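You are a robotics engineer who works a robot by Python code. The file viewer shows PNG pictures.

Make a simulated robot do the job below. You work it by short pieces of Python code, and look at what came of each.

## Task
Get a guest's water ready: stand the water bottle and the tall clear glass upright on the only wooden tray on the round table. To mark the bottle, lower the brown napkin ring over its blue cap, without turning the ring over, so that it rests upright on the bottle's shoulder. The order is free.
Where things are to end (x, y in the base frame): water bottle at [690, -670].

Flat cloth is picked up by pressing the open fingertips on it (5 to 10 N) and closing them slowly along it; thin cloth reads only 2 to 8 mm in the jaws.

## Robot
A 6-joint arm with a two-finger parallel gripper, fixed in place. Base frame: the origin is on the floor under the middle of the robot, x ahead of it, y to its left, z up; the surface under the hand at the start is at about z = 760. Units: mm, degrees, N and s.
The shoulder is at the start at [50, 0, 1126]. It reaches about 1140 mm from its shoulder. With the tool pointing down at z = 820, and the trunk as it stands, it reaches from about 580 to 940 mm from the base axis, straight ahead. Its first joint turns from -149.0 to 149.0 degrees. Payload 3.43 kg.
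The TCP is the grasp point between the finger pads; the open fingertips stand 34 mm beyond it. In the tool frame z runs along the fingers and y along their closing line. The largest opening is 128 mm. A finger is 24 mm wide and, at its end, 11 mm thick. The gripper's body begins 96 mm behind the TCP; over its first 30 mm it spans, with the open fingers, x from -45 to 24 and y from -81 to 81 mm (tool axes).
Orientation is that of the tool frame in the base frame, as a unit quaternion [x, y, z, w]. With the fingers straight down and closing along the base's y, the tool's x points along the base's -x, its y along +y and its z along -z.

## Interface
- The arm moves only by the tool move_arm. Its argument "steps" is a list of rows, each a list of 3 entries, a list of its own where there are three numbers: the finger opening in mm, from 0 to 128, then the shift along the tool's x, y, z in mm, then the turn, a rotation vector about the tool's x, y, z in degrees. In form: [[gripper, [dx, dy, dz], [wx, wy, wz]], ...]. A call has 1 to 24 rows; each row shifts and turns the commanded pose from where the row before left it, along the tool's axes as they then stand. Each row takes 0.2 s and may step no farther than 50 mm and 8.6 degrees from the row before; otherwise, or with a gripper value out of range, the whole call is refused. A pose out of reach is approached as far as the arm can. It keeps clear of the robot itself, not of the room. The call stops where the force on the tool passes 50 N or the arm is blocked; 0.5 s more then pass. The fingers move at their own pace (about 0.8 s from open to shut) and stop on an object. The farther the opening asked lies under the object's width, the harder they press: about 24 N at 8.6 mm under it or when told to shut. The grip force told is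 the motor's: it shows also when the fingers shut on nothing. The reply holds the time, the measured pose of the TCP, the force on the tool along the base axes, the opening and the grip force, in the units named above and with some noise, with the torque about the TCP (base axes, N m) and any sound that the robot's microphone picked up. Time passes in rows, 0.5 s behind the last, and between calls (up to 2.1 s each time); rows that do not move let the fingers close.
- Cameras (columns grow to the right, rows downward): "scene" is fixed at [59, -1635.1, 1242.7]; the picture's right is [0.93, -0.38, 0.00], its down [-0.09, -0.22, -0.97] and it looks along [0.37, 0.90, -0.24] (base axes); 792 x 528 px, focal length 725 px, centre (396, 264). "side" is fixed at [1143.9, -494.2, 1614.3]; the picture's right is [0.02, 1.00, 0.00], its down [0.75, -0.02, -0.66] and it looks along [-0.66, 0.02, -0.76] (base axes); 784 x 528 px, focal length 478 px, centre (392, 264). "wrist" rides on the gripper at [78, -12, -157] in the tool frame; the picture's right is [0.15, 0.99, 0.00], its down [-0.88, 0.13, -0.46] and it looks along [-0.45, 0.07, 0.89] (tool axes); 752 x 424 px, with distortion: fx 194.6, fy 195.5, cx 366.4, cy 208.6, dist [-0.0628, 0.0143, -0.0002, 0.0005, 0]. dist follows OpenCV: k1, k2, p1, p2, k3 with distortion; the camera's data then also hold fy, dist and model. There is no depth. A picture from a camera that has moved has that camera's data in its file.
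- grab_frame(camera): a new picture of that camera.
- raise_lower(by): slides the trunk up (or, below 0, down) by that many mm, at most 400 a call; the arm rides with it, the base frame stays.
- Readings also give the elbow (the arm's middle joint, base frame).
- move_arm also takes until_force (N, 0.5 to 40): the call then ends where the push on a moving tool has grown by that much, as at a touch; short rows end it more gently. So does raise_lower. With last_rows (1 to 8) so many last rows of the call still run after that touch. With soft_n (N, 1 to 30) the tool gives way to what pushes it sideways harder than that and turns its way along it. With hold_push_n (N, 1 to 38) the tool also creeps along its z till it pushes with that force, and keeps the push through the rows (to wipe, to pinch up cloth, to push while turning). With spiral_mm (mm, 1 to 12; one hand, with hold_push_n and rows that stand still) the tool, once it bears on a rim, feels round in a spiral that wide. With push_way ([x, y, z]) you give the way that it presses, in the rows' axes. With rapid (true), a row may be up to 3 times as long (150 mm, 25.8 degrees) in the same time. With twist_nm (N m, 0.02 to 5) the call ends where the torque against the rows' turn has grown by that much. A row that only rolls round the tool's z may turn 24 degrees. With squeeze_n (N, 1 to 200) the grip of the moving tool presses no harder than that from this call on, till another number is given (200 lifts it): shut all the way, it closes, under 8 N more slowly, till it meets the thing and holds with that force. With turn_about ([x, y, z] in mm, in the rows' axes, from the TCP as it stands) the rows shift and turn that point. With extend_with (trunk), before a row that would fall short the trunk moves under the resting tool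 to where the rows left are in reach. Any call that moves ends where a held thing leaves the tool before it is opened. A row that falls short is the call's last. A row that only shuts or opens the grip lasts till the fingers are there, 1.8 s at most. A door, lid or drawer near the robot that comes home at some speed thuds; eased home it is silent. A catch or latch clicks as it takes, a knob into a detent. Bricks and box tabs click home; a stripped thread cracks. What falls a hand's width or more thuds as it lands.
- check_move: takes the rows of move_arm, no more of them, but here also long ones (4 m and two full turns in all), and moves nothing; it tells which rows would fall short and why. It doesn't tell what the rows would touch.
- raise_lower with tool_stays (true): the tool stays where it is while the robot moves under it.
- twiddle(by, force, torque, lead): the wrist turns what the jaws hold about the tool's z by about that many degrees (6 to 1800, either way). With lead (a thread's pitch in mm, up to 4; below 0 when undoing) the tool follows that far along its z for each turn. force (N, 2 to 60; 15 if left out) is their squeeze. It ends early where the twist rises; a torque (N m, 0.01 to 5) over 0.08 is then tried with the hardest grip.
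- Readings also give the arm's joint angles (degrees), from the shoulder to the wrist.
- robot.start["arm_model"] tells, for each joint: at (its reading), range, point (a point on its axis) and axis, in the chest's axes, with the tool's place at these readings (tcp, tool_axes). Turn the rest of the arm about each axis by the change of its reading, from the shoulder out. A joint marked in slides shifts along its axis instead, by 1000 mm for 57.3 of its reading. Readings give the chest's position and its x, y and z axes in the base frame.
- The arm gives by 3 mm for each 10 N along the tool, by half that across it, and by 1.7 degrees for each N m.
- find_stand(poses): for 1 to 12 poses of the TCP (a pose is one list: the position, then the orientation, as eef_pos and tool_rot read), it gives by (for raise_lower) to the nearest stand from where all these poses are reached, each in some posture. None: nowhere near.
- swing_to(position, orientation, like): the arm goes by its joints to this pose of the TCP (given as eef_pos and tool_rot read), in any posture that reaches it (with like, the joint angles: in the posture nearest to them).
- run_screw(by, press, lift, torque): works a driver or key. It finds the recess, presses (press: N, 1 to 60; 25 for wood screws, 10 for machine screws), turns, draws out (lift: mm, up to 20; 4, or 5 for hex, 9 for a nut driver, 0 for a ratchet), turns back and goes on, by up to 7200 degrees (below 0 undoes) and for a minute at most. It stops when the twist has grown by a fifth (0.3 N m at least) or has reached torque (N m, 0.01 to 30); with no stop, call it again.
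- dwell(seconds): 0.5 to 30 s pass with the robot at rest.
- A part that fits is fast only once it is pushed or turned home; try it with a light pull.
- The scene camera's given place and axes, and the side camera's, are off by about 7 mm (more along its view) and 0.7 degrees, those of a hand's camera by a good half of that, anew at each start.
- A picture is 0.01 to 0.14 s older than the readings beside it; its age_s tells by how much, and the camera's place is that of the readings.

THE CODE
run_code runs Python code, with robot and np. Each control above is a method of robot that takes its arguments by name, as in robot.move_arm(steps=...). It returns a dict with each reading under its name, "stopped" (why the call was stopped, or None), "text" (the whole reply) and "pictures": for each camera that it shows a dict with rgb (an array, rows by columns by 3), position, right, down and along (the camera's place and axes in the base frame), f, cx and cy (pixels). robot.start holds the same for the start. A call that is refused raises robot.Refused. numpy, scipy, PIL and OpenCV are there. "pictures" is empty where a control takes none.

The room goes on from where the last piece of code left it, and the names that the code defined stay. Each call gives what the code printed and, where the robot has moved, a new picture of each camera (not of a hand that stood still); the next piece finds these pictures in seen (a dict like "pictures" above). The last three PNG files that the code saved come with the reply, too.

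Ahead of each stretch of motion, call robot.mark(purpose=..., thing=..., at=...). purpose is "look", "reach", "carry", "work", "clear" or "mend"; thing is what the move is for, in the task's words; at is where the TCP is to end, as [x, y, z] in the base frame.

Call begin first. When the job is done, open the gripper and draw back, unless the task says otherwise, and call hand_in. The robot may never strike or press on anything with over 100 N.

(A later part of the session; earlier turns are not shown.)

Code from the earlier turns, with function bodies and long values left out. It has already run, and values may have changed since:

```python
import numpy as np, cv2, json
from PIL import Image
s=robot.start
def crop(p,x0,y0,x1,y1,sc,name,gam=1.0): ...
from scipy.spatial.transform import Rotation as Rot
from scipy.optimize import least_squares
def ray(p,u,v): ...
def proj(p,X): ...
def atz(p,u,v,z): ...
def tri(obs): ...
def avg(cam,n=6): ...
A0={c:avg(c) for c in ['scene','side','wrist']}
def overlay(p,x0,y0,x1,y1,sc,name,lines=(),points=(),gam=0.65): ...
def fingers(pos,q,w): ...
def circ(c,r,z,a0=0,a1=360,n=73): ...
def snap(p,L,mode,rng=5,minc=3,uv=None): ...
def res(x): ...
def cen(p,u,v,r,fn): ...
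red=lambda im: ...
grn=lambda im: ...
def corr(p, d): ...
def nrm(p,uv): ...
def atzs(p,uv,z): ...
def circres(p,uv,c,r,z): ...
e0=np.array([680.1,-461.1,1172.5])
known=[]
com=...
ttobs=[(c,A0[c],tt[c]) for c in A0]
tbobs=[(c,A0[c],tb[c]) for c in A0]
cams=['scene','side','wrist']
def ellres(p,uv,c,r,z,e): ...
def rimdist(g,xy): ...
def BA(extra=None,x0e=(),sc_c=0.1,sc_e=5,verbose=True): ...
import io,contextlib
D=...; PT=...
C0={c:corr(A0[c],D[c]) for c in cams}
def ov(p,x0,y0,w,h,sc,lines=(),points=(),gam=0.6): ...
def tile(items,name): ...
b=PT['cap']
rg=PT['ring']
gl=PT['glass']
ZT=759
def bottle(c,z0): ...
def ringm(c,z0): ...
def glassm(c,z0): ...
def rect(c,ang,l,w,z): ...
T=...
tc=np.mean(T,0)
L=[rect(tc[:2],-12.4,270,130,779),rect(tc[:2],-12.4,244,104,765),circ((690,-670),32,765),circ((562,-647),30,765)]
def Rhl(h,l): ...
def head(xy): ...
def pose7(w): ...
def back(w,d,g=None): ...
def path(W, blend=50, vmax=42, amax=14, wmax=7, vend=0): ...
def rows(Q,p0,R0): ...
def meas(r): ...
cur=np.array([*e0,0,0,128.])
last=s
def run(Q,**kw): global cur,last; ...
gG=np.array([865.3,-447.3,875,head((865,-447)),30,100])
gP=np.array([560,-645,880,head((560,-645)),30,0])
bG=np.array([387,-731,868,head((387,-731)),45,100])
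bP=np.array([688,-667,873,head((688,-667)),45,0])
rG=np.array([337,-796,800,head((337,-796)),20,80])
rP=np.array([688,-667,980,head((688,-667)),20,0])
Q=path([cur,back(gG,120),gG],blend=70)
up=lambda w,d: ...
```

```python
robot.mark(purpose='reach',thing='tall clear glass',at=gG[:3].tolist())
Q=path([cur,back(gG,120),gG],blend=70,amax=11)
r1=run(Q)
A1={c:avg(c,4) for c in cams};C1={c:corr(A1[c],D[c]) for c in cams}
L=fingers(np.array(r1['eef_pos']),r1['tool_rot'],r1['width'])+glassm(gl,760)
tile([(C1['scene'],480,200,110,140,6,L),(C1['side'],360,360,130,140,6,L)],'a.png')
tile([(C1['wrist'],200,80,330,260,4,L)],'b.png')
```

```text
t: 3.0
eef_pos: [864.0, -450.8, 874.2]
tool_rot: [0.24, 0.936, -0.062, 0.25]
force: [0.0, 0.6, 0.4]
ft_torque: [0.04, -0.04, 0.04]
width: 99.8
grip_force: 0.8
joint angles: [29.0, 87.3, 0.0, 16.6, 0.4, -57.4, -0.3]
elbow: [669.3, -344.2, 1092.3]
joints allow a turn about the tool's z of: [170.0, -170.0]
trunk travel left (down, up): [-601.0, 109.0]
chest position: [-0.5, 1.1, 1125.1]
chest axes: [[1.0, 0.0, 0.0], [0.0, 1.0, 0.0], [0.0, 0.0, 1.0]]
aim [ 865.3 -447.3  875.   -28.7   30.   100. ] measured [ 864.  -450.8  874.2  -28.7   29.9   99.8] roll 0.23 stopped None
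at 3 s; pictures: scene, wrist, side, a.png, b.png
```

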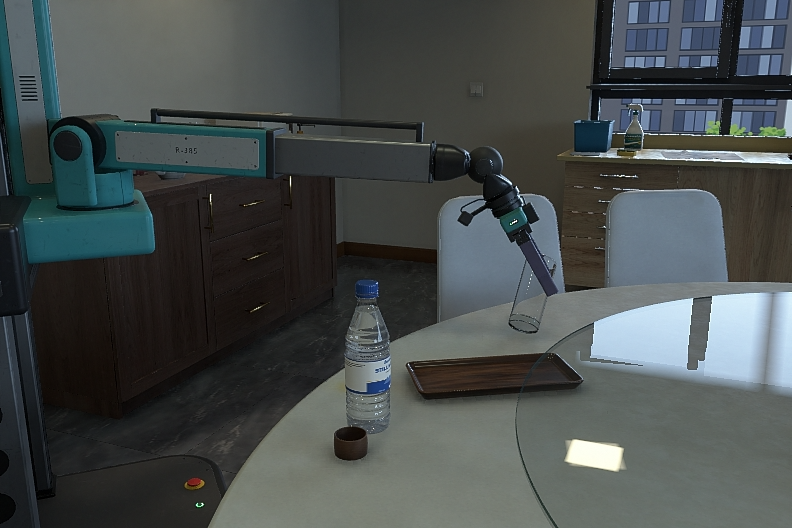

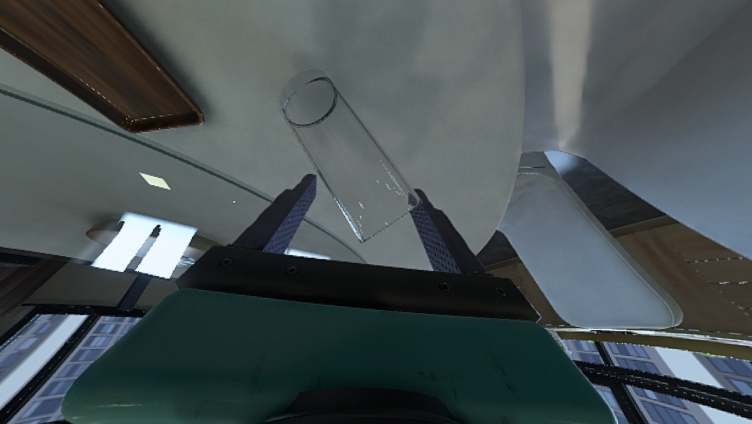

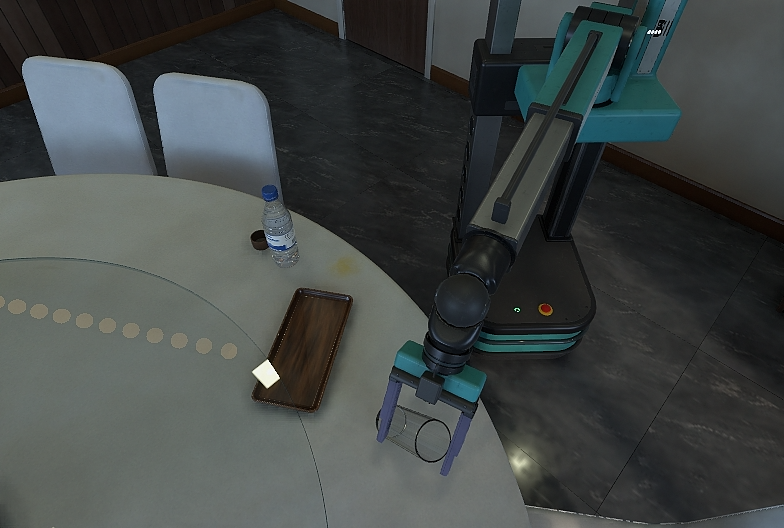

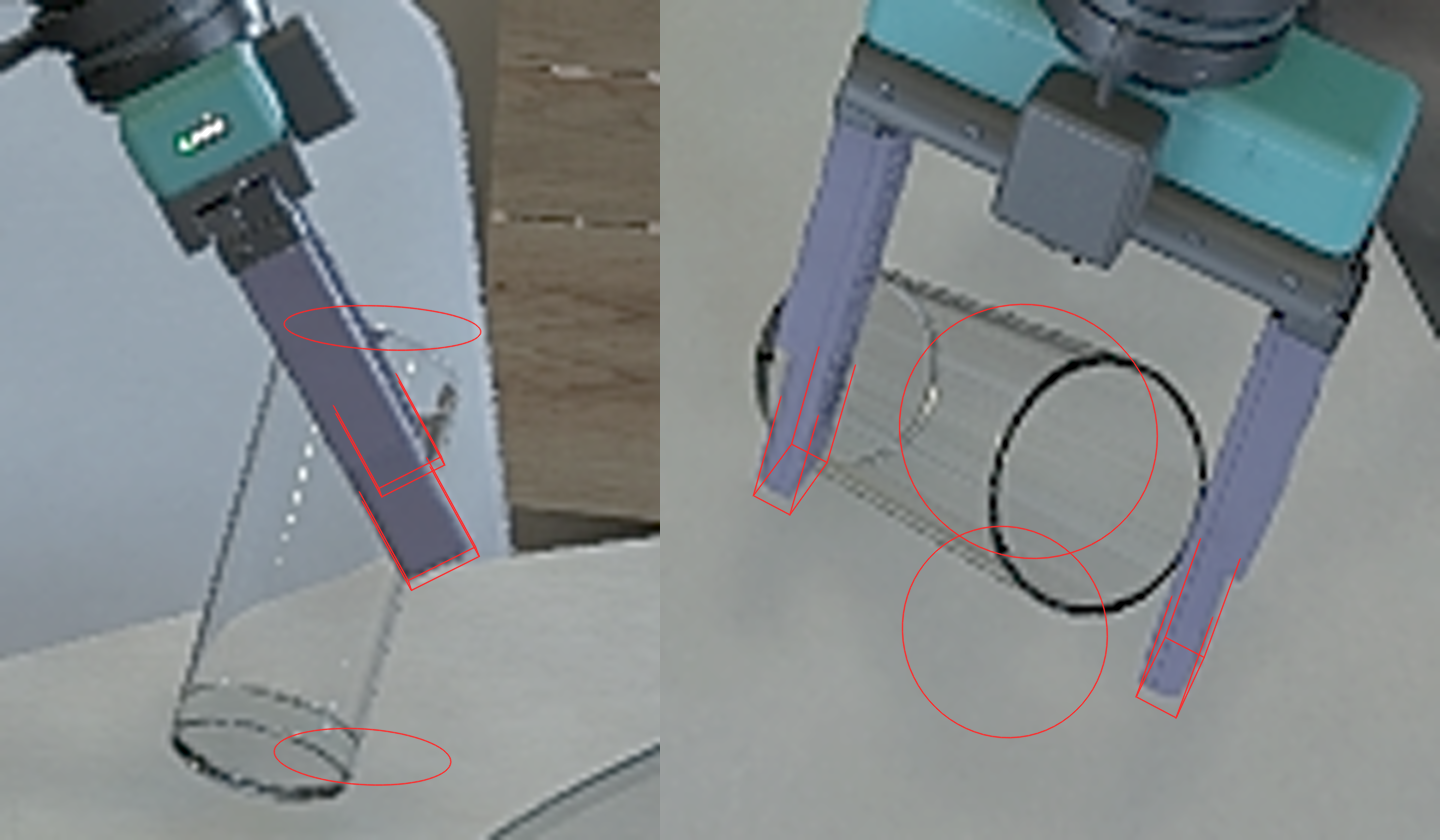

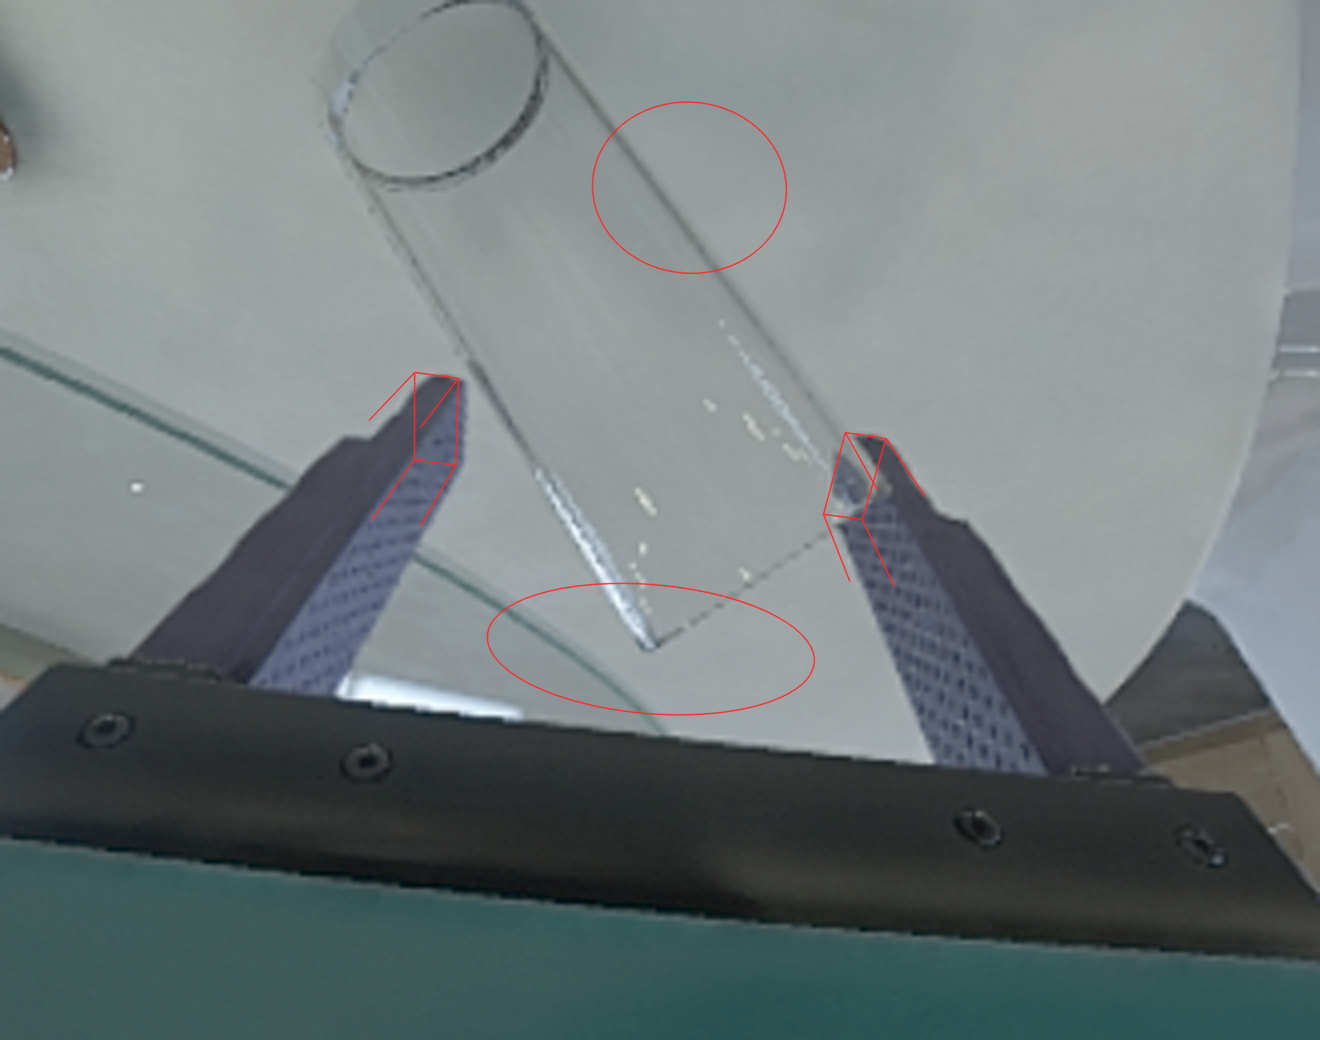

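```python
A2={c:avg(c,4) for c in cams};C2={c:corr(A2[c],D[c]) for c in cams}
print(A1['wrist']['position'],A2['wrist']['position'],r1['pictures'].keys())
for c in cams:
    print(c,(np.abs(A2[c]['rgb'].astype(int)-A1[c]['rgb']).max(2)>25).sum())
tile([(r1['pictures']['side'],360,360,130,140,4),(A1['side'],360,360,130,140,4),(C2['side'],360,360,130,140,4)],'c.png')
tile([(C2['scene'],495,235,75,110,10),(C2['side'],365,385,110,100,9)],'a.png')
tile([(C2['wrist'],250,55,210,210,6)],'b.png')
```

```text
[ 732.5 -389.9  970.6] [ 732.5 -389.9  970.6] dict_keys([])
scene 0
side 0
wrist 0
Traceback (most recent call last):
  File "code12", line 6, in <module>
    tile([(r1['pictures']['side'],360,360,130,140,4),(A1['side'],360,360,130,140,4),(C2['side'],360,360,130,140,4)],'c.png')
           ~~~~~~~~~~~~~~^^^^^^^^
KeyError: 'side'
at 3 s; pictures: none, as the robot has not moved
```

```python
tile([(C2['scene'],495,235,75,110,10),(C2['side'],365,385,110,100,8)],'a.png')
tile([(C2['wrist'],250,55,210,210,6)],'b.png')
for c in cams: print(c,(np.abs(seen[c]['rgb'].astype(int)-A2[c]['rgb']).max(2)>30).sum(),seen[c]['age_s'])
```

```text
scene 0 0.057
side 0 0.047
wrist 72 0.028
at 3 s; pictures: a.png, b.png
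```

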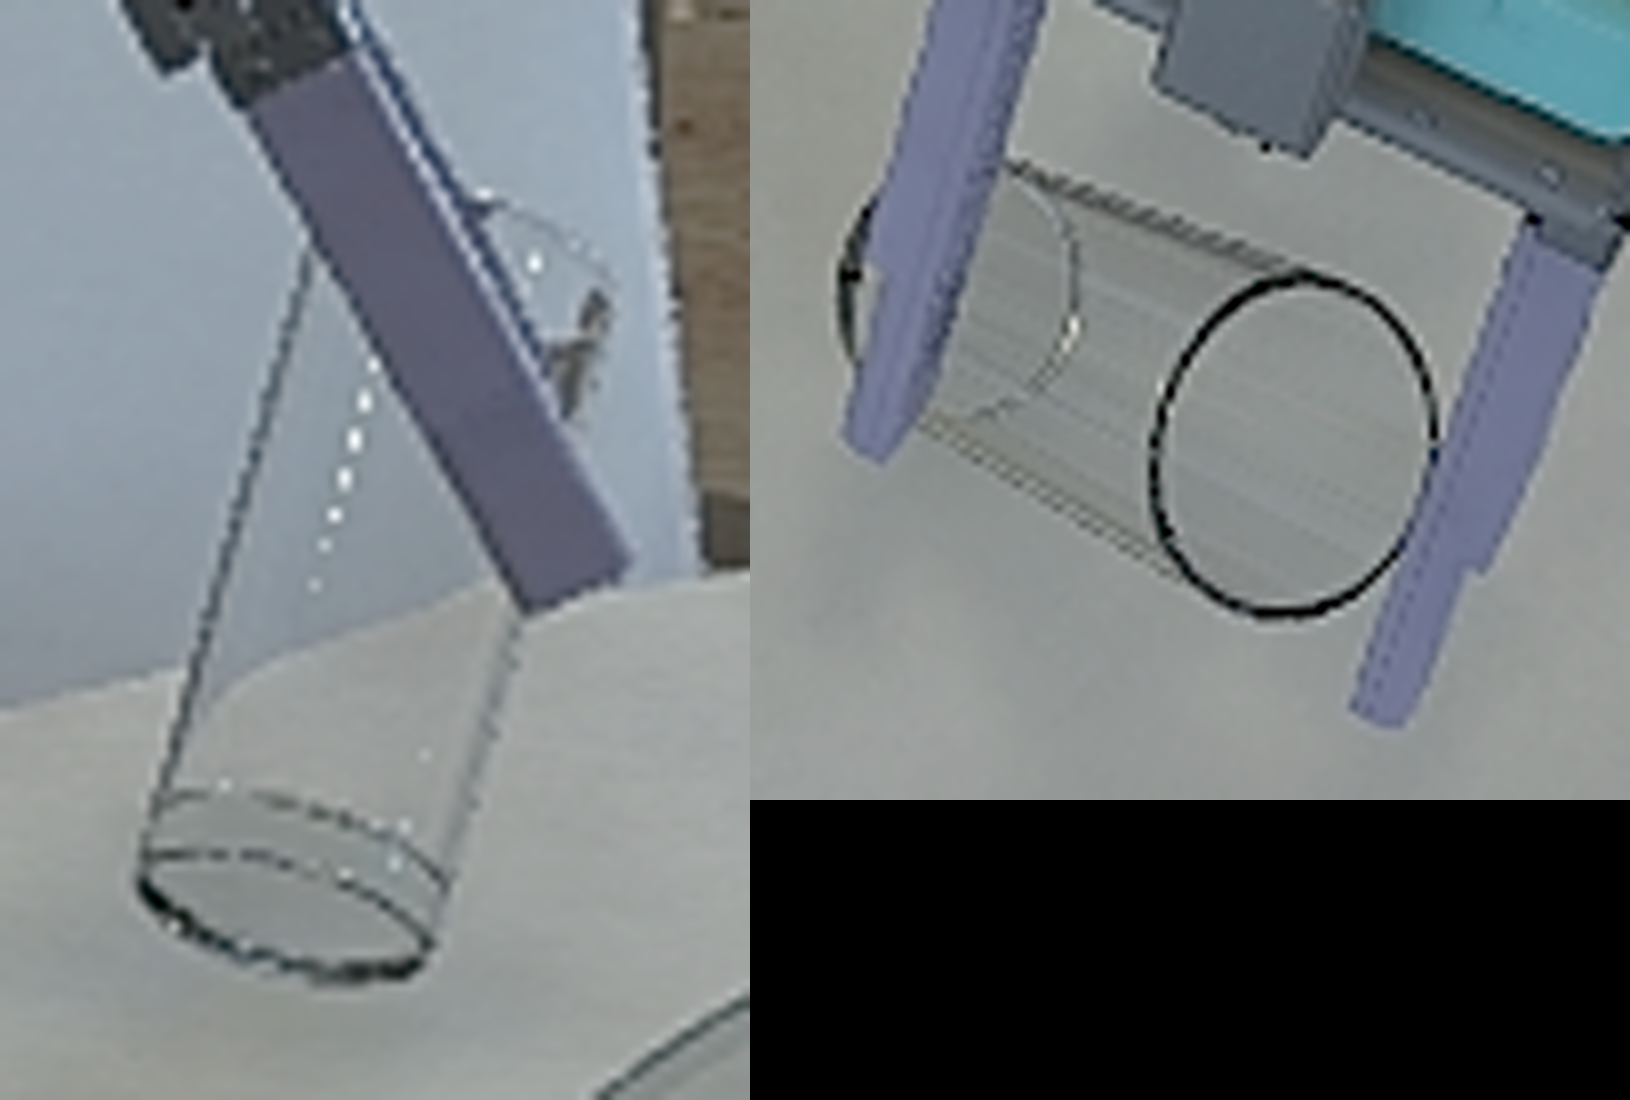

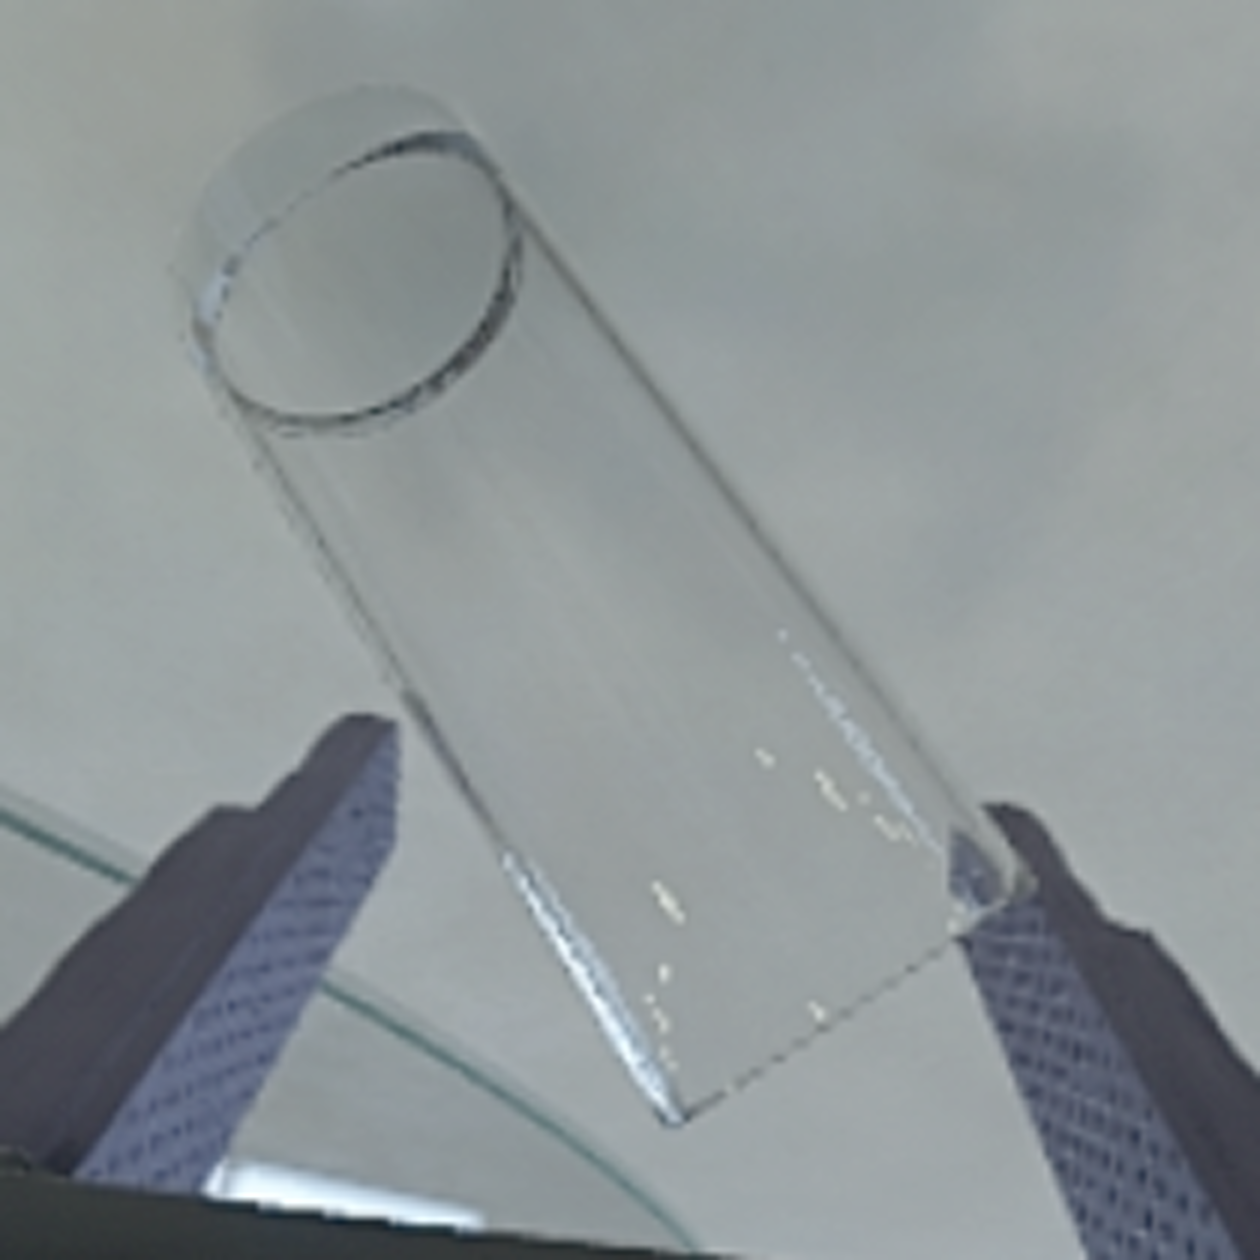

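```python
def circ3(c,ax,r,n=73):
    ax=ax/np.linalg.norm(ax);u=np.cross(ax,[1,0,0]);u/=np.linalg.norm(u);v=np.cross(ax,u);a=np.linspace(0,2*np.pi,n)
    return c+r*(np.cos(a)[:,None]*u+np.sin(a)[:,None]*v)
top=tri([(C2['side'],365+(1295-750)/8,385+445/8),(C2['wrist'],250+855/6,55+1005/6)]);print(top)
bot=tri([(C2['scene'],495+28.8,235+91.8),(C2['wrist'],250+330/6,55+228/6)]);print(bot)
inb=tri([(C2['side'],365+(975-750)/8,385+300/8),(C2['wrist'],250+360/6,55+283/6)]);print(inb)
ax=top[0]-bot[0];Hh=np.linalg.norm(ax);ax/=Hh;print(Hh,ax,np.degrees(np.arccos(ax[2])),np.degrees(np.arctan2(ax[1],ax[0])))
m,_=meas(r1);h=np.radians(m[3]);Hm=np.array([[np.cos(h),np.sin(h),0],[-np.sin(h),np.cos(h),0],[0,0,1]])
print('top',Hm@(top[0]-m[:3]),'bot',Hm@(bot[0]-m[:3]),'ax',Hm@ax)
Rm=Rot.from_quat(r1['tool_rot']).as_matrix()
rim=circ3(top[0],ax,31,721);rt=(rim-m[:3])@Rm;print('rim touch in tool',rt[rt[:,1].argmax()])
bc=circ3(bot[0],ax,28,721);print('foot',bc[bc[:,2].argmin()],Hm@(bc[bc[:,2].argmin()]-m[:3]))
L=[rim,bc]
tile([(C2['scene'],495,235,75,110,6,L),(C2['side'],365,385,110,100,5,L),(C2['wrist'],250,55,210,210,3,L)],'a.png')
```

```text
(array([ 872.3, -426.9,  888.7]), [np.float64(2.1), np.float64(2.1)])
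(array([ 795.7, -490.6,  780.6]), [np.float64(2.1), np.float64(2.1)])
(array([ 800.6, -487.4,  786.5]), [np.float64(0.7), np.float64(0.7)])
147.00632639447866 [0.52106601 0.43331468 0.7353425 ] 42.66383491732611 39.74666271614465
top [-4.19819499 24.94945207 14.5       ] bot [-40.79302185 -67.71158961 -93.6       ] ax [0.24893369 0.6303201  0.7353425 ]
rim touch in tool [11.25442763 48.9996397  -1.66445529]
foot [ 811.53559784 -477.44077944  761.62452226] [ -33.22315015  -48.56404964 -112.57547774]
at 3 s; pictures: a.png
```

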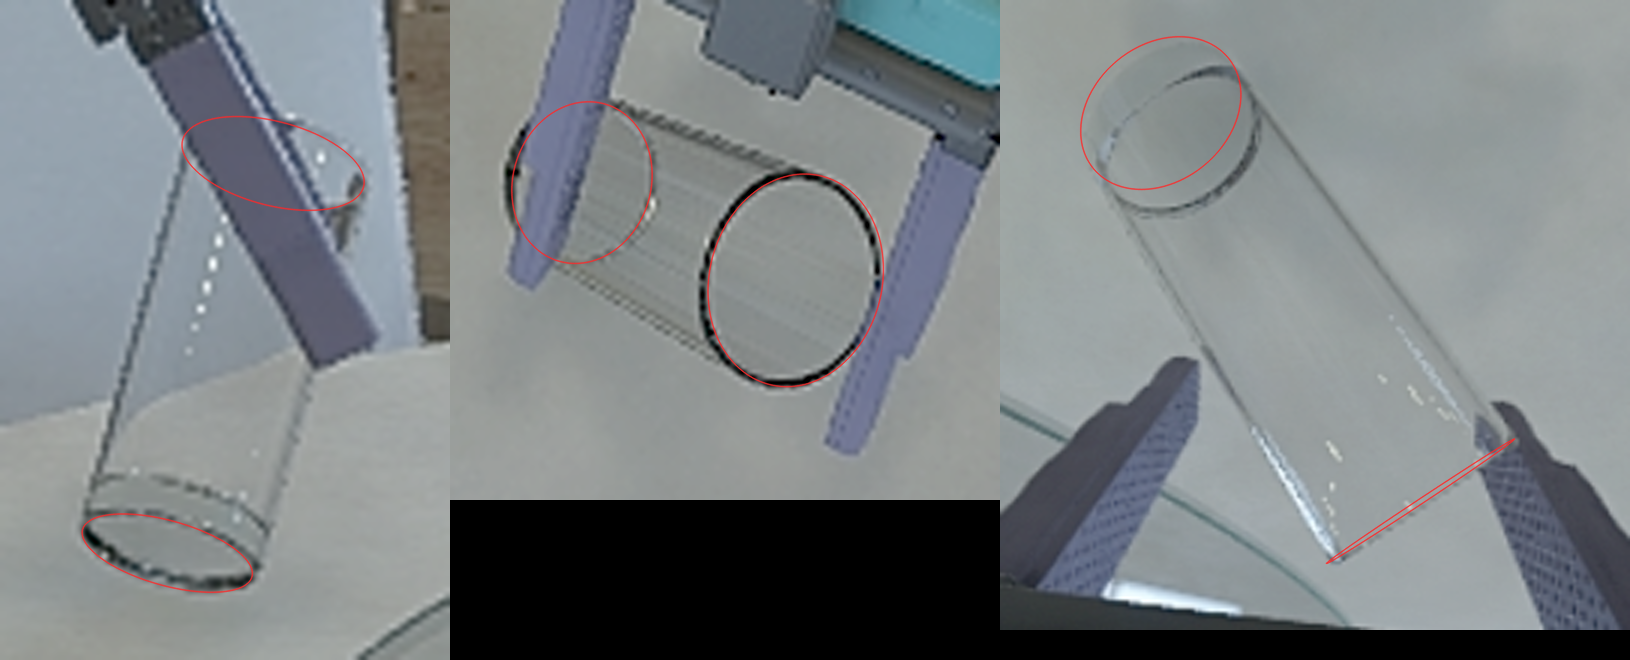

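```python
from scipy.spatial import cKDTree
print(len(Q)); print(np.c_[((Q[:,:3]-gG[:3])@Hm.T),Q[:,3:]].round(1))
def curveres(p,L,uv):
    q=proj(p,L);i=cKDTree(q[:-1]).query(uv)[1];t=q[i+1]-q[i];t/=np.linalg.norm(t,axis=1)[:,None];e=uv-q[i];return e[:,0]*t[:,1]-e[:,1]*t[:,0]
def silres(p,uv,b0,ax,r0,r1,H):
    out=[]
    for u,v in uv:
        o,d=ray(p,u,v);n=np.cross(d,ax);nn=np.linalg.norm(n);dist=abs((o-b0)@n)/nn
        t=np.linalg.lstsq(np.c_[ax,-d],o-b0,rcond=None)[0]
        out.append((dist-(r0+(r1-r0)*t[0]/H))/t[1]*p['f'])
    return np.array(out)
cs=lambda P_:np.array(P_,float)/10+[495,235];ci=lambda P_:(np.array(P_,float)-[750,0])/8+[365,385];cw=lambda P_:np.array(P_,float)/6+[250,55]
rim_side=snap(C2['side'],circ3(top[0],ax,30.5,40),'dark',3,10)
def gres(x):
    b0=x[:3];a=np.r_[x[3:5],1];a/=np.linalg.norm(a);H,r0,r1,hb=x[5:9];t=b0+a*H
    Cc={c:corr(C2[c],np.r_[0,0,0,x[9+3*i:12+3*i]]) for i,c in enumerate(cams)}
    return np.r_[curveres(Cc['side'],circ3(t,a,r1-1,721),rim_side)*.5,
      curveres(Cc['side'],circ3(b0+a*hb,a,r0-1.5,721),ci([(1040,200),(1077,275),(1068,345),(985,415)])),
      curveres(Cc['wrist'],circ3(b0+a*hb,a,r0-1.5,721),cw([(420,140),(517,250),(470,355),(320,425),(205,330),(300,200)])),
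      curveres(Cc['scene'],circ3(b0,a,r0-.5,721),cs([(141,880),(220,950),(350,978),(432,945),(230,853)])),
      silres(Cc['scene'],cs([(298,290),(175,760),(518,630),(450,870)]),b0,a,r0-.7,r1-.7,H),
      silres(Cc['wrist'],cw([(540,228),(900,700),(260,465),(620,1040)]),b0,a,r0,r1,H),
      [(ray(Cc['wrist'],*uv)[1]@a*170+(Cc['wrist']['position']-t)@a) for uv in cw([(676,1126),(1035,893)])],
      (H-147)/2,x[9:]/1.5]
o=least_squares(gres,np.r_[bot[0],ax[:2]/ax[2],147,28,31,12,np.zeros(9)]);x=o.x;print(x.round(2),o.cost)
gb=x[:3];ga=np.r_[x[3:5],1];ga/=np.linalg.norm(ga);gH,gr0,gr1=x[5:8];gt=gb+ga*gH
print('tilt',np.degrees(np.arccos(ga[2])),np.degrees(np.arctan2(ga[1],ga[0])))
rim=circ3(gt,ga,gr1,721);rt=(rim-m[:3])@Rm;print('rim touch in tool',rt[rt[:,1].argmax()],'lowest rim pt',rt[rim[:,2].argmin()])
bc=circ3(gb,ga,gr0,721);foot=bc[bc[:,2].argmin()];print('foot',foot)
def gap(pos,R,w,sg,b0,a):
    g=np.array([[xx,sg*w/2,zz] for xx in np.linspace(-12,12,13) for zz in np.linspace(-90,34,63)]);X=pos+g@R.T-b0
    hh=X@a;rr=np.linalg.norm(X-hh[:,None]*a,axis=1)-(gr0+(gr1-gr0)*np.clip(hh,0,gH)/gH);dz=hh-gH
    d=np.where((rr>0)&(dz>0),np.hypot(rr,dz),np.maximum(rr,dz));return d.min().round(1),g[d.argmin()].round(0)
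print(gap(m[:3],Rm,99.8,1,gb,ga),gap(m[:3],Rm,99.8,-1,gb,ga))
```

```text
13
[[-153.7  -98.8  293.2   -0.6    0.7  127.4]
 [-147.7  -92.5  281.1   -2.4    2.5  125.6]
 [-137.9  -82.1  261.3   -5.4    5.6  122.8]
 [-124.3  -67.8  233.7   -9.5    9.9  118.8]
 [-108.9  -51.5  202.7  -14.1   14.7  114.3]
 [ -93.5  -35.3  171.6  -18.7   19.5  109.8]
 [ -77.5  -19.5  139.6  -23.2   24.2  105.4]
 [ -59.8   -7.9  105.8  -26.5   27.6  102.2]
 [ -40.8   -1.5   71.2  -28.3   29.5  100.4]
 [ -23.3    0.    40.4  -28.7   30.   100. ]
 [ -10.6    0.    18.3  -28.7   30.   100. ]
 [  -2.8    0.     4.8  -28.7   30.   100. ]
 [   0.     0.     0.   -28.7   30.   100. ]]
[ 796.78 -491.53  781.91    0.72    0.6   146.77   28.33   31.2    10.39    0.08    0.16   -0.01    1.56    1.18   -0.39   -1.85    0.09   -0.79] 8.42408693884672
tilt 43.17712809066789 39.88402447342436
rim touch in tool [10.19145439 49.51626784 -1.0181005 ] lowest rim pt [-1.40970672 46.66005968  8.6316386 ]
foot [ 812.59804288 -478.24459475  762.53117621]
(np.float64(0.6), array([10., 50.,  0.])) (np.float64(8.4), array([ 12., -50.,  24.]))
at 3 s; pictures: none, as the robot has not moved
```

```python
import time
def cr(a,b): return np.array([a[1]*b[2]-a[2]*b[1],a[2]*b[0]-a[0]*b[2],a[0]*b[1]-a[1]*b[0]])
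EDG=np.array([[xx,0,zz] for xx in (-12,12) for zz in np.linspace(-60,33,94)]+[[xx,0,33] for xx in np.linspace(-12,12,25)],float)
def simglass(traj,T,mu_t=.5,mu_f=1.,roll=.3,tors=2.,hc=58,dt=.004):
    a=ga.copy();p=gb+a*hc;zt=foot[2];v=np.zeros(3);w=np.zeros(3);It,Ia=2500.,720.
    log=[];ang=np.linspace(0,2*np.pi,360,endpoint=False);ca,sa=np.cos(ang)[:,None],np.sin(ang)[:,None];Z=np.array([0,0,1.])
    for k in range(int(T/dt)):
        t=k*dt;q=traj(t);q2=traj(t+dt);R=Rhl(q[3],q[4]);R2=Rhl(q2[3],q2[4])
        b0=p-a*hc;u=a*a[2]-Z;u=u/np.linalg.norm(u) if np.linalg.norm(u)>1e-9 else np.array([1.,0,0]);vv=cr(a,u)
        C=[]
        for dv in (u,-u,vv,-vv):
            X=b0+gr0*dv
            if X[2]-zt<1:C.append((X,Z,X[2]-zt,np.zeros(3),mu_t))
        rimp=b0+a*gH+gr1*(ca*u+sa*vv);rt=(rimp-q[:3])@R
        for sg in (1,-1):
            def fv(X):
                l=(X-q[:3])@R;l[1]+=sg*(q2[5]-q[5])/2;return (q2[:3]+R2@l-X)/dt
            dd=q[5]/2-sg*rt[:,1];i=dd.argmin()
            if -4<dd[i]<1 and abs(rt[i,0])<12 and rt[i,2]<33: C.append((rimp[i],-sg*R[:,1],dd[i],fv(rimp[i]),mu_f))
            Xw=q[:3]+(EDG+[0,sg*q[5]/2,0])@R.T;X=Xw-b0;hh=X@a;rad=X-hh[:,None]*a;rn=np.linalg.norm(rad,axis=1);rr=rn-(gr0+(gr1-gr0)*np.clip(hh,0,gH)/gH);dz=hh-gH
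            d=np.where((rr>0)&(dz>0),np.hypot(rr,dz),np.maximum(rr,dz))-0.4
            for sl in (slice(0,94),slice(94,188),slice(188,None)):
                i=d[sl].argmin()+sl.start
                if d[i]<1:
                    n=rad[i]/rn[i]*max(rr[i],0)+a*max(dz[i],0)
                    if np.linalg.norm(n)<1e-6:n=rad[i]/rn[i] if rr[i]>dz[i] else a
                    C.append((Xw[i],-n/np.linalg.norm(n),d[i],fv(Xw[i]),mu_f))
        Ii=np.eye(3)/It+np.outer(a,a)*(1/Ia-1/It);Mi=np.eye(6);Mi[3:,3:]=Ii
        V=np.r_[v-Z*9810*dt,w];rowsJ=[]
        for X,n,d,vf,mu in C:
            t1=cr(n,[.3,.8,.52]);t1/=np.linalg.norm(t1);t2=cr(n,t1);r=X-p
            J=np.zeros((6,6));B=np.array([n,t1,t2]);J[:3,:3]=B;J[:3,3:]=np.cross(r,B);J[3:,3:]=B
            tg=np.r_[B@vf,0,0,0];tg[0]+=-d/dt if d>0 else -d/dt*.1
            MJ=J@Mi;rowsJ.append((J,MJ,(J*MJ).sum(1),tg,mu,np.zeros(6)))
        for it in range(10):
            for J,MJ,K,tg,mu,lam in rowsJ:
                l=max(0,lam[0]-(J[0]@V-tg[0])/K[0]);V+=MJ[0]*(l-lam[0]);lam[0]=l
                if l==0 and not lam.any():continue
                for sl,lim in ((slice(1,3),mu),(slice(3,4),tors),(slice(4,6),roll)):
                    ln=lam[sl]-(J[sl]@V-tg[sl])/K[sl].max();nn=np.sqrt(ln@ln)
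                    if nn>lim*l:ln*=lim*l/nn
                    V+=(ln-lam[sl])@MJ[sl];lam[sl]=ln
        v,w=V[:3],V[3:];p=p+v*dt;a=a+cr(w,a)*dt;a/=np.linalg.norm(a)
        log.append((t,np.degrees(np.arccos(min(1,a[2]))),*(p-a*hc)))
        if a[2]<.3:break
    return np.array(log)
tilt=np.arccos(ga[2]);dd_=np.r_[ga[:2],0]/np.linalg.norm(ga[:2]);kax=np.cross([0,0,1],dd_)
m0=m.copy();m0[5]=100
cpt=rim[rim[:,2].argmin()];cl=(cpt-m0[:3])@Rhl(m0[3],m0[4])
upc=foot-dd_*gr0;print('upright centre',upc,'contact',cl)
def arc(f,dh,w1,rise=1.):
    X=foot+Rot.from_rotvec(-kax*tilt*f).apply(cpt-foot);X[2]=cpt[2]+(X[2]-cpt[2])*rise
    g=np.clip(f/.6,0,1);hd=m0[3]+dh*g*g*(3-2*g);w=100+(w1-100)*np.clip((f-.3)/.7,0,1)
    return np.r_[X-Rhl(hd,30)@(cl+[0,(w-100)/2,0]),hd,30,w]
def mk(Tm,**k): 
    def tr(t):
        x=np.clip((t-.1)/Tm,0,1);return arc(x*x*(3-2*x),**k)
    return tr
t0=time.time()
for roll in (0.1,1,2):
    lg=simglass(lambda t:m0,1.0,roll=roll);print('rest',roll,lg[::40,1].round(1))
print(time.time()-t0)
```

```text
upright centre [ 790.86153567 -496.4088404   762.53117621] contact [-1.50111355 46.686402    8.47231689]
rest 0.1 [43.2 43.9 45.  45.9 45.9 45.9 45.9]
rest 1 [43.2 43.5 43.9 44.3 44.4 44.4 44.4]
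rest 2 [43.2 43.3 43.3 43.3 43.3 43.3 43.3]
1.3106601238250732
at 3 s; pictures: none, as the robot has not moved
```

```python
def lagged(tr,lag):
    def f(t):
        q=tr(t);q0=tr(t-lag);l=Hm[1];q=q.copy();q[:3]+=l*((q0[:3]-q[:3])@l);return q
    return f
t0=time.time()
for dh,w1,rise in [(0,100,1),(-21,100,1),(-21,74,.8),(-10,74,.8)]:
    out=[]
    for mu_t,mu_f,roll,lag in [(.5,1,1,0),(.25,.5,.1,0),(.8,1.2,.3,.4)]:
        lg=simglass(lagged(mk(4,dh=dh,w1=w1,rise=rise),lag),5,mu_t,mu_f,roll,dt=.006)
        out.append((lg[::100,1].round(0).tolist(),(Hm@(lg[-1,2:]-upc)).round(0)[:2].tolist()))
    print(dh,w1,rise,round(time.time()-t0));[print('   ',o_) for o_ in out]
```

```text
0 100 1 2
    ([43.0, 42.0, 36.0, 28.0, 2.0, 0.0, 0.0, 0.0, 0.0], [6.0, -3.0])
    ([43.0, 45.0, 42.0, 35.0, 53.0], [42.0, -2.0])
    ([43.0, 46.0, 46.0], [68.0, -3.0])
-21 100 1 6
    ([43.0, 42.0, 37.0, 28.0, 4.0, 0.0, 0.0, 0.0, 0.0], [5.0, -2.0])
    ([43.0, 45.0, 40.0, 33.0, 23.0, 0.0, 0.0, 0.0, 0.0], [16.0, -20.0])
    ([43.0, 46.0, 44.0, 36.0, 29.0, 4.0, 0.0, 0.0, 0.0], [19.0, -23.0])
-21 74 0.8 11
    ([43.0, 42.0, 37.0, 29.0, 12.0, 4.0, 0.0, 0.0, 0.0], [3.0, -4.0])
    ([43.0, 45.0, 40.0, 34.0, 28.0, 14.0, 9.0, 7.0, 7.0], [9.0, -27.0])
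    ([43.0, 46.0, 43.0, 36.0, 31.0, 25.0, 14.0, 10.0, 9.0], [8.0, -32.0])
-10 74 0.8 15
    ([43.0, 42.0, 37.0, 29.0, 11.0, 4.0, 0.0, 0.0, 0.0], [3.0, -5.0])
    ([43.0, 45.0, 41.0, 35.0, 29.0, 24.0, 16.0, 14.0, 14.0], [9.0, -38.0])
    ([43.0, 46.0, 44.0, 37.0, 32.0, 28.0, 21.0, 16.0, 15.0], [13.0, -41.0])
at 3 s; pictures: none, as the robot has not moved
```

```python
def lagged(tr,lag):
    wc=lambda q:q[:3]-246*Rhl(q[3],q[4])[:,2]
    def f(t):
        q=tr(t);q0=tr(t-lag);l=Hm[1];q=q.copy();q[:3]+=l*((wc(q0)-wc(q))@l);return q
    return f
def arc(f,dh,w1,rise=1.,fh=.6,dl=0,wmid=100):
    X=foot+Rot.from_rotvec(-kax*tilt*f).apply(cpt-foot);X[2]=cpt[2]+(X[2]-cpt[2])*rise
    g=np.clip(f/fh,0,1);g=1-(1-g)**2;hd=m0[3]+dh*g;ln=30+dl*g;w=np.interp(f,[0,.15,.4,1],[100,wmid,wmid,w1])
    return np.r_[X-Rhl(hd,ln)@(cl+[0,(w-100)/2+3*g,0]),hd,ln,w]
rng=np.random.default_rng(0)
cases=[(rng.uniform(.25,.9),rng.uniform(.6,1.3),rng.choice([.05,.3,1,2]),rng.uniform(0,.5),rng.uniform(0,4)) for _ in range(6)]
t0=time.time()
for k in [dict(dh=-21,w1=100,fh=.6),dict(dh=-25,w1=100,fh=.6),dict(dh=-25,w1=100,fh=.45),dict(dh=-23,w1=100,fh=.6,dl=12,rise=.9)]:
    print(k,round(time.time()-t0))
    for mu_t,mu_f,roll,lag,off in cases:
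        tr=lagged(mk(4,**k),lag)
        lg=simglass(lambda t:tr(t)+np.r_[Hm[1]*off*min(1,t/.5),0,0,0],5,mu_t,mu_f,roll,dt=.006)
        print('   ',np.round([mu_t,mu_f,roll,lag],2),lg[::70,1].round(0),(Hm@(lg[-1,2:]-upc)).round(0)[:2])
```

```text
{'dh': -21, 'w1': 100, 'fh': 0.6} 0
    [0.66 0.79 0.3  0.01] [43. 46. 43. 38. 31. 25. 17.  0.  0.  0.  0.  0.] [  6. -10.]
    [0.84 1.02 0.05 0.36] [43. 45. 42. 37. 32. 27.  8.  1.  0.  0.  0.  0.] [ 9. -7.]
    [0.86 1.17 1.   0.43] [43. 43. 39. 34. 30. 26.  8.  0.  0.  0.  0.  0.] [ 1. -3.]
    [0.72 0.72 0.05 0.43] [43. 45. 42. 37. 31. 27. 13.  2.  0.  0.  0.  0.] [ 9. -7.]
    [0.44 0.9  0.3  0.06] [43. 46. 43. 38. 31. 25. 17.  0.  0.  0.  0.  0.] [  7. -10.]
    [0.67 1.03 0.05 0.19] [43. 46. 43. 38. 32. 26. 21.  0.  0.  0.  0.  0.] [ 8. -8.]
{'dh': -25, 'w1': 100, 'fh': 0.6} 13
    [0.66 0.79 0.3  0.01] [43. 46. 43. 38. 31. 25.  4.  0.  0.  0.  0.  0.] [ 6. -8.]
    [0.84 1.02 0.05 0.36] [43. 45. 41. 36. 31. 26.  8.  1.  0.  0.  0.  0.] [ 9. -8.]
    [0.86 1.17 1.   0.43] [43. 43. 39. 34. 29. 25.  8.  1.  0.  0.  0.  0.] [ 1. -4.]
    [0.72 0.72 0.05 0.43] [43. 45. 40. 35. 30. 25.  8.  1.  0.  0.  0.  0.] [ 9. -6.]
    [0.44 0.9  0.3  0.06] [43. 46. 42. 37. 31. 25. 14.  0.  0.  0.  0.  0.] [ 6. -9.]
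    [0.67 1.03 0.05 0.19] [43. 46. 42. 37. 31. 26.  6.  0.  0.  0.  0.  0.] [ 8. -6.]
{'dh': -25, 'w1': 100, 'fh': 0.45} 25
    [0.66 0.79 0.3  0.01] [43. 46. 42. 37. 31. 24. 16.  0.  0.  0.  0.  0.] [ 3. -6.]
    [0.84 1.02 0.05 0.36] [43. 45. 41. 36. 32. 29. 23.  2.  0.  0.  0.  0.] [  5. -11.]
    [0.86 1.17 1.   0.43] [43. 43. 39. 34. 31. 29. 24.  2.  0.  0.  0.  0.] [-1. -7.]
    [0.72 0.72 0.05 0.43] [43. 45. 38. 33. 29. 28. 18.  1.  0.  0.  0.  0.] [ 8. -6.]
    [0.44 0.9  0.3  0.06] [43. 45. 42. 37. 31. 24.  3.  0.  0.  0.  0.  0.] [ 5. -5.]
    [0.67 1.03 0.05 0.19] [43. 45. 41. 37. 32. 27.  6.  0.  0.  0.  0.  0.] [ 6. -6.]
{'dh': -23, 'w1': 100, 'fh': 0.6, 'dl': 12, 'rise': 0.9} 37
    [0.66 0.79 0.3  0.01] [43. 46. 43. 39. 32. 26.  5.  0.  0.  0.  0.  0.] [  6. -11.]
    [0.84 1.02 0.05 0.36] [43. 45. 42. 36. 31. 27. 13.  2.  0.  0.  0.  0.] [  8. -11.]
    [0.86 1.17 1.   0.43] [43. 43. 39. 34. 29. 26. 19.  3.  0.  0.  0.  0.] [-0. -8.]
    [0.72 0.72 0.05 0.43] [43. 45. 40. 34. 28. 23.  8.  2.  0.  0.  0.  0.] [10. -8.]
    [0.44 0.9  0.3  0.06] [43. 46. 43. 38. 32. 25.  8.  0.  0.  0.  0.  0.] [  7. -11.]
    [0.67 1.03 0.05 0.19] [43. 46. 43. 38. 32. 26.  7.  0.  0.  0.  0.  0.] [ 8. -9.]
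at 3 s; pictures: none, as the robot has not moved
```

```python
xs=np.linspace(0,1,21)[1:];fs=.8*xs*xs*(3-2*xs)
Q=np.array([arc(f,dh=-25,w1=100,fh=.55) for f in fs]);print(Q.round(1))
cur=m0.copy()
ck=robot.check_move(steps=rows(Q,cur[:3],Rhl(cur[3],cur[4])))['text'];print(ck)
assert 'every row is in reach' in ck
robot.mark(purpose='mend',thing='tall clear glass',at=Q[-1,:3].round(1).tolist())
r2=run(Q)
```

```text
[[ 863.3 -450.9  874.6  -29.2   30.   100. ]
 [ 861.2 -451.2  875.9  -30.7   30.   100. ]
 [ 858.  -451.6  877.9  -32.9   30.   100. ]
 [ 853.8 -452.2  880.4  -35.7   30.   100. ]
 [ 849.  -453.   883.4  -38.8   30.   100. ]
 [ 843.7 -454.   886.6  -41.9   30.   100. ]
 [ 838.2 -455.3  890.   -45.    30.   100. ]
 [ 832.5 -457.   893.4  -47.7   30.   100. ]
 [ 826.9 -459.1  896.7  -50.1   30.   100. ]
 [ 821.5 -461.7  899.9  -51.8   30.   100. ]
 [ 816.2 -464.7  902.8  -53.    30.   100. ]
 [ 811.4 -468.1  905.3  -53.6   30.   100. ]
 [ 806.9 -471.8  907.5  -53.7   30.   100. ]
 [ 802.6 -475.3  909.3  -53.7   30.   100. ]
 [ 798.7 -478.6  910.8  -53.7   30.   100. ]
 [ 795.3 -481.5  912.   -53.7   30.   100. ]
 [ 792.4 -483.9  912.8  -53.7   30.   100. ]
 [ 790.2 -485.7  913.4  -53.7   30.   100. ]
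 [ 788.8 -486.8  913.7  -53.7   30.   100. ]
 [ 788.4 -487.2  913.8  -53.7   30.   100. ]]
every row is in reach
t: 7.2
eef_pos: [788.0, -483.4, 915.7]
tool_rot: [0.438, 0.861, -0.116, 0.233]
force: [0.1, 0.4, 0.6]
ft_torque: [-0.01, 0.01, -0.02]
width: 99.6
grip_force: 0.0
joint angles: [30.1, 90.2, 0.0, 14.2, -12.9, -62.6, 26.9]
elbow: [627.7, -334.1, 1126.9]
joints allow a turn about the tool's z of: [140.0, -200.0]
trunk travel left (down, up): [-601.0, 109.0]
chest position: [-0.6, 1.1, 1125.1]
chest axes: [[1.0, 0.0, 0.0001], [0.0, 1.0, 0.0], [-0.0001, 0.0, 1.0]]
aim [ 788.4 -487.2  913.8  -53.7   30.   100. ] measured [ 788.  -483.4  915.7  -53.9   30.2   99.6] roll 0.25 stopped None
at 7 s; pictures: scene, wrist, side
```

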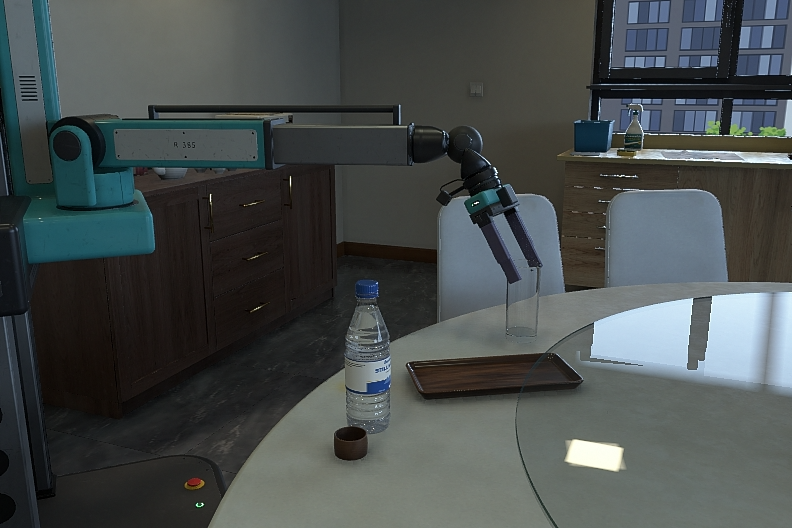

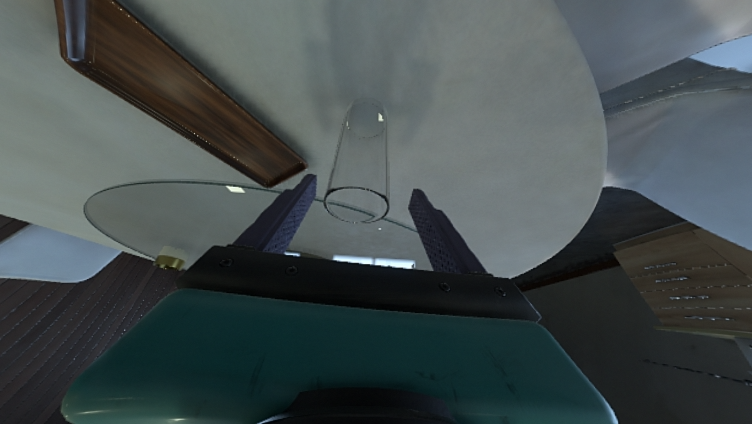

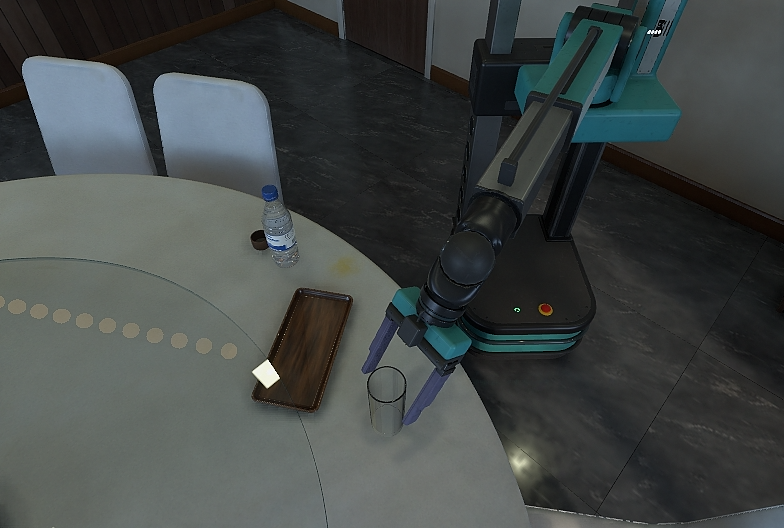

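```python
cur[:3]+=gG[:3]-m0[:3];cur[3]+=gG[3]-m0[3];cur[4]+=30-m0[4];print(cur)
A3={c:avg(c,3) for c in cams};C3={c:corr(A3[c],D[c]) for c in cams}
g3=tri([(C3['side'],386.5,384.5),(C3['wrist'],356,204)])[0];print(g3)
e_s=snap(C3['side'],circ(g3,30.3,909,n=40),'dark',3,10);e_w=snap(C3['wrist'],circ(g3,30.3,909,n=40),'dark',3,10)
o=least_squares(lambda x:np.r_[circres(C3['side'],e_s,x[:2],x[3],x[2]),circres(C3['wrist'],e_w,x[:2],x[3],x[2])],[*g3,30.3],loss='soft_l1',f_scale=.4);print(o.x,np.abs(o.fun).mean())
g3=o.x[:3]
L=fingers(np.array(r2['eef_pos']),r2['tool_rot'],r2['width'])+[circ(g3,31.2,909),circ(g3,28.3,762.5)]
tile([(C3['scene'],490,235,70,110,7,L),(C3['side'],350,345,90,100,7,L)],'a.png')
tile([(C3['wrist'],280,85,170,160,6,L)],'b.png')
```

```text
[ 789.65845525 -483.7420537   914.59311653  -53.74328213   30.14895586  100.        ]
[ 788.6 -497.   907.1]
[ 789.66499913 -496.46118922  910.30109425   30.53684775] 0.7340484205102779
at 7 s; pictures: a.png, b.png
```

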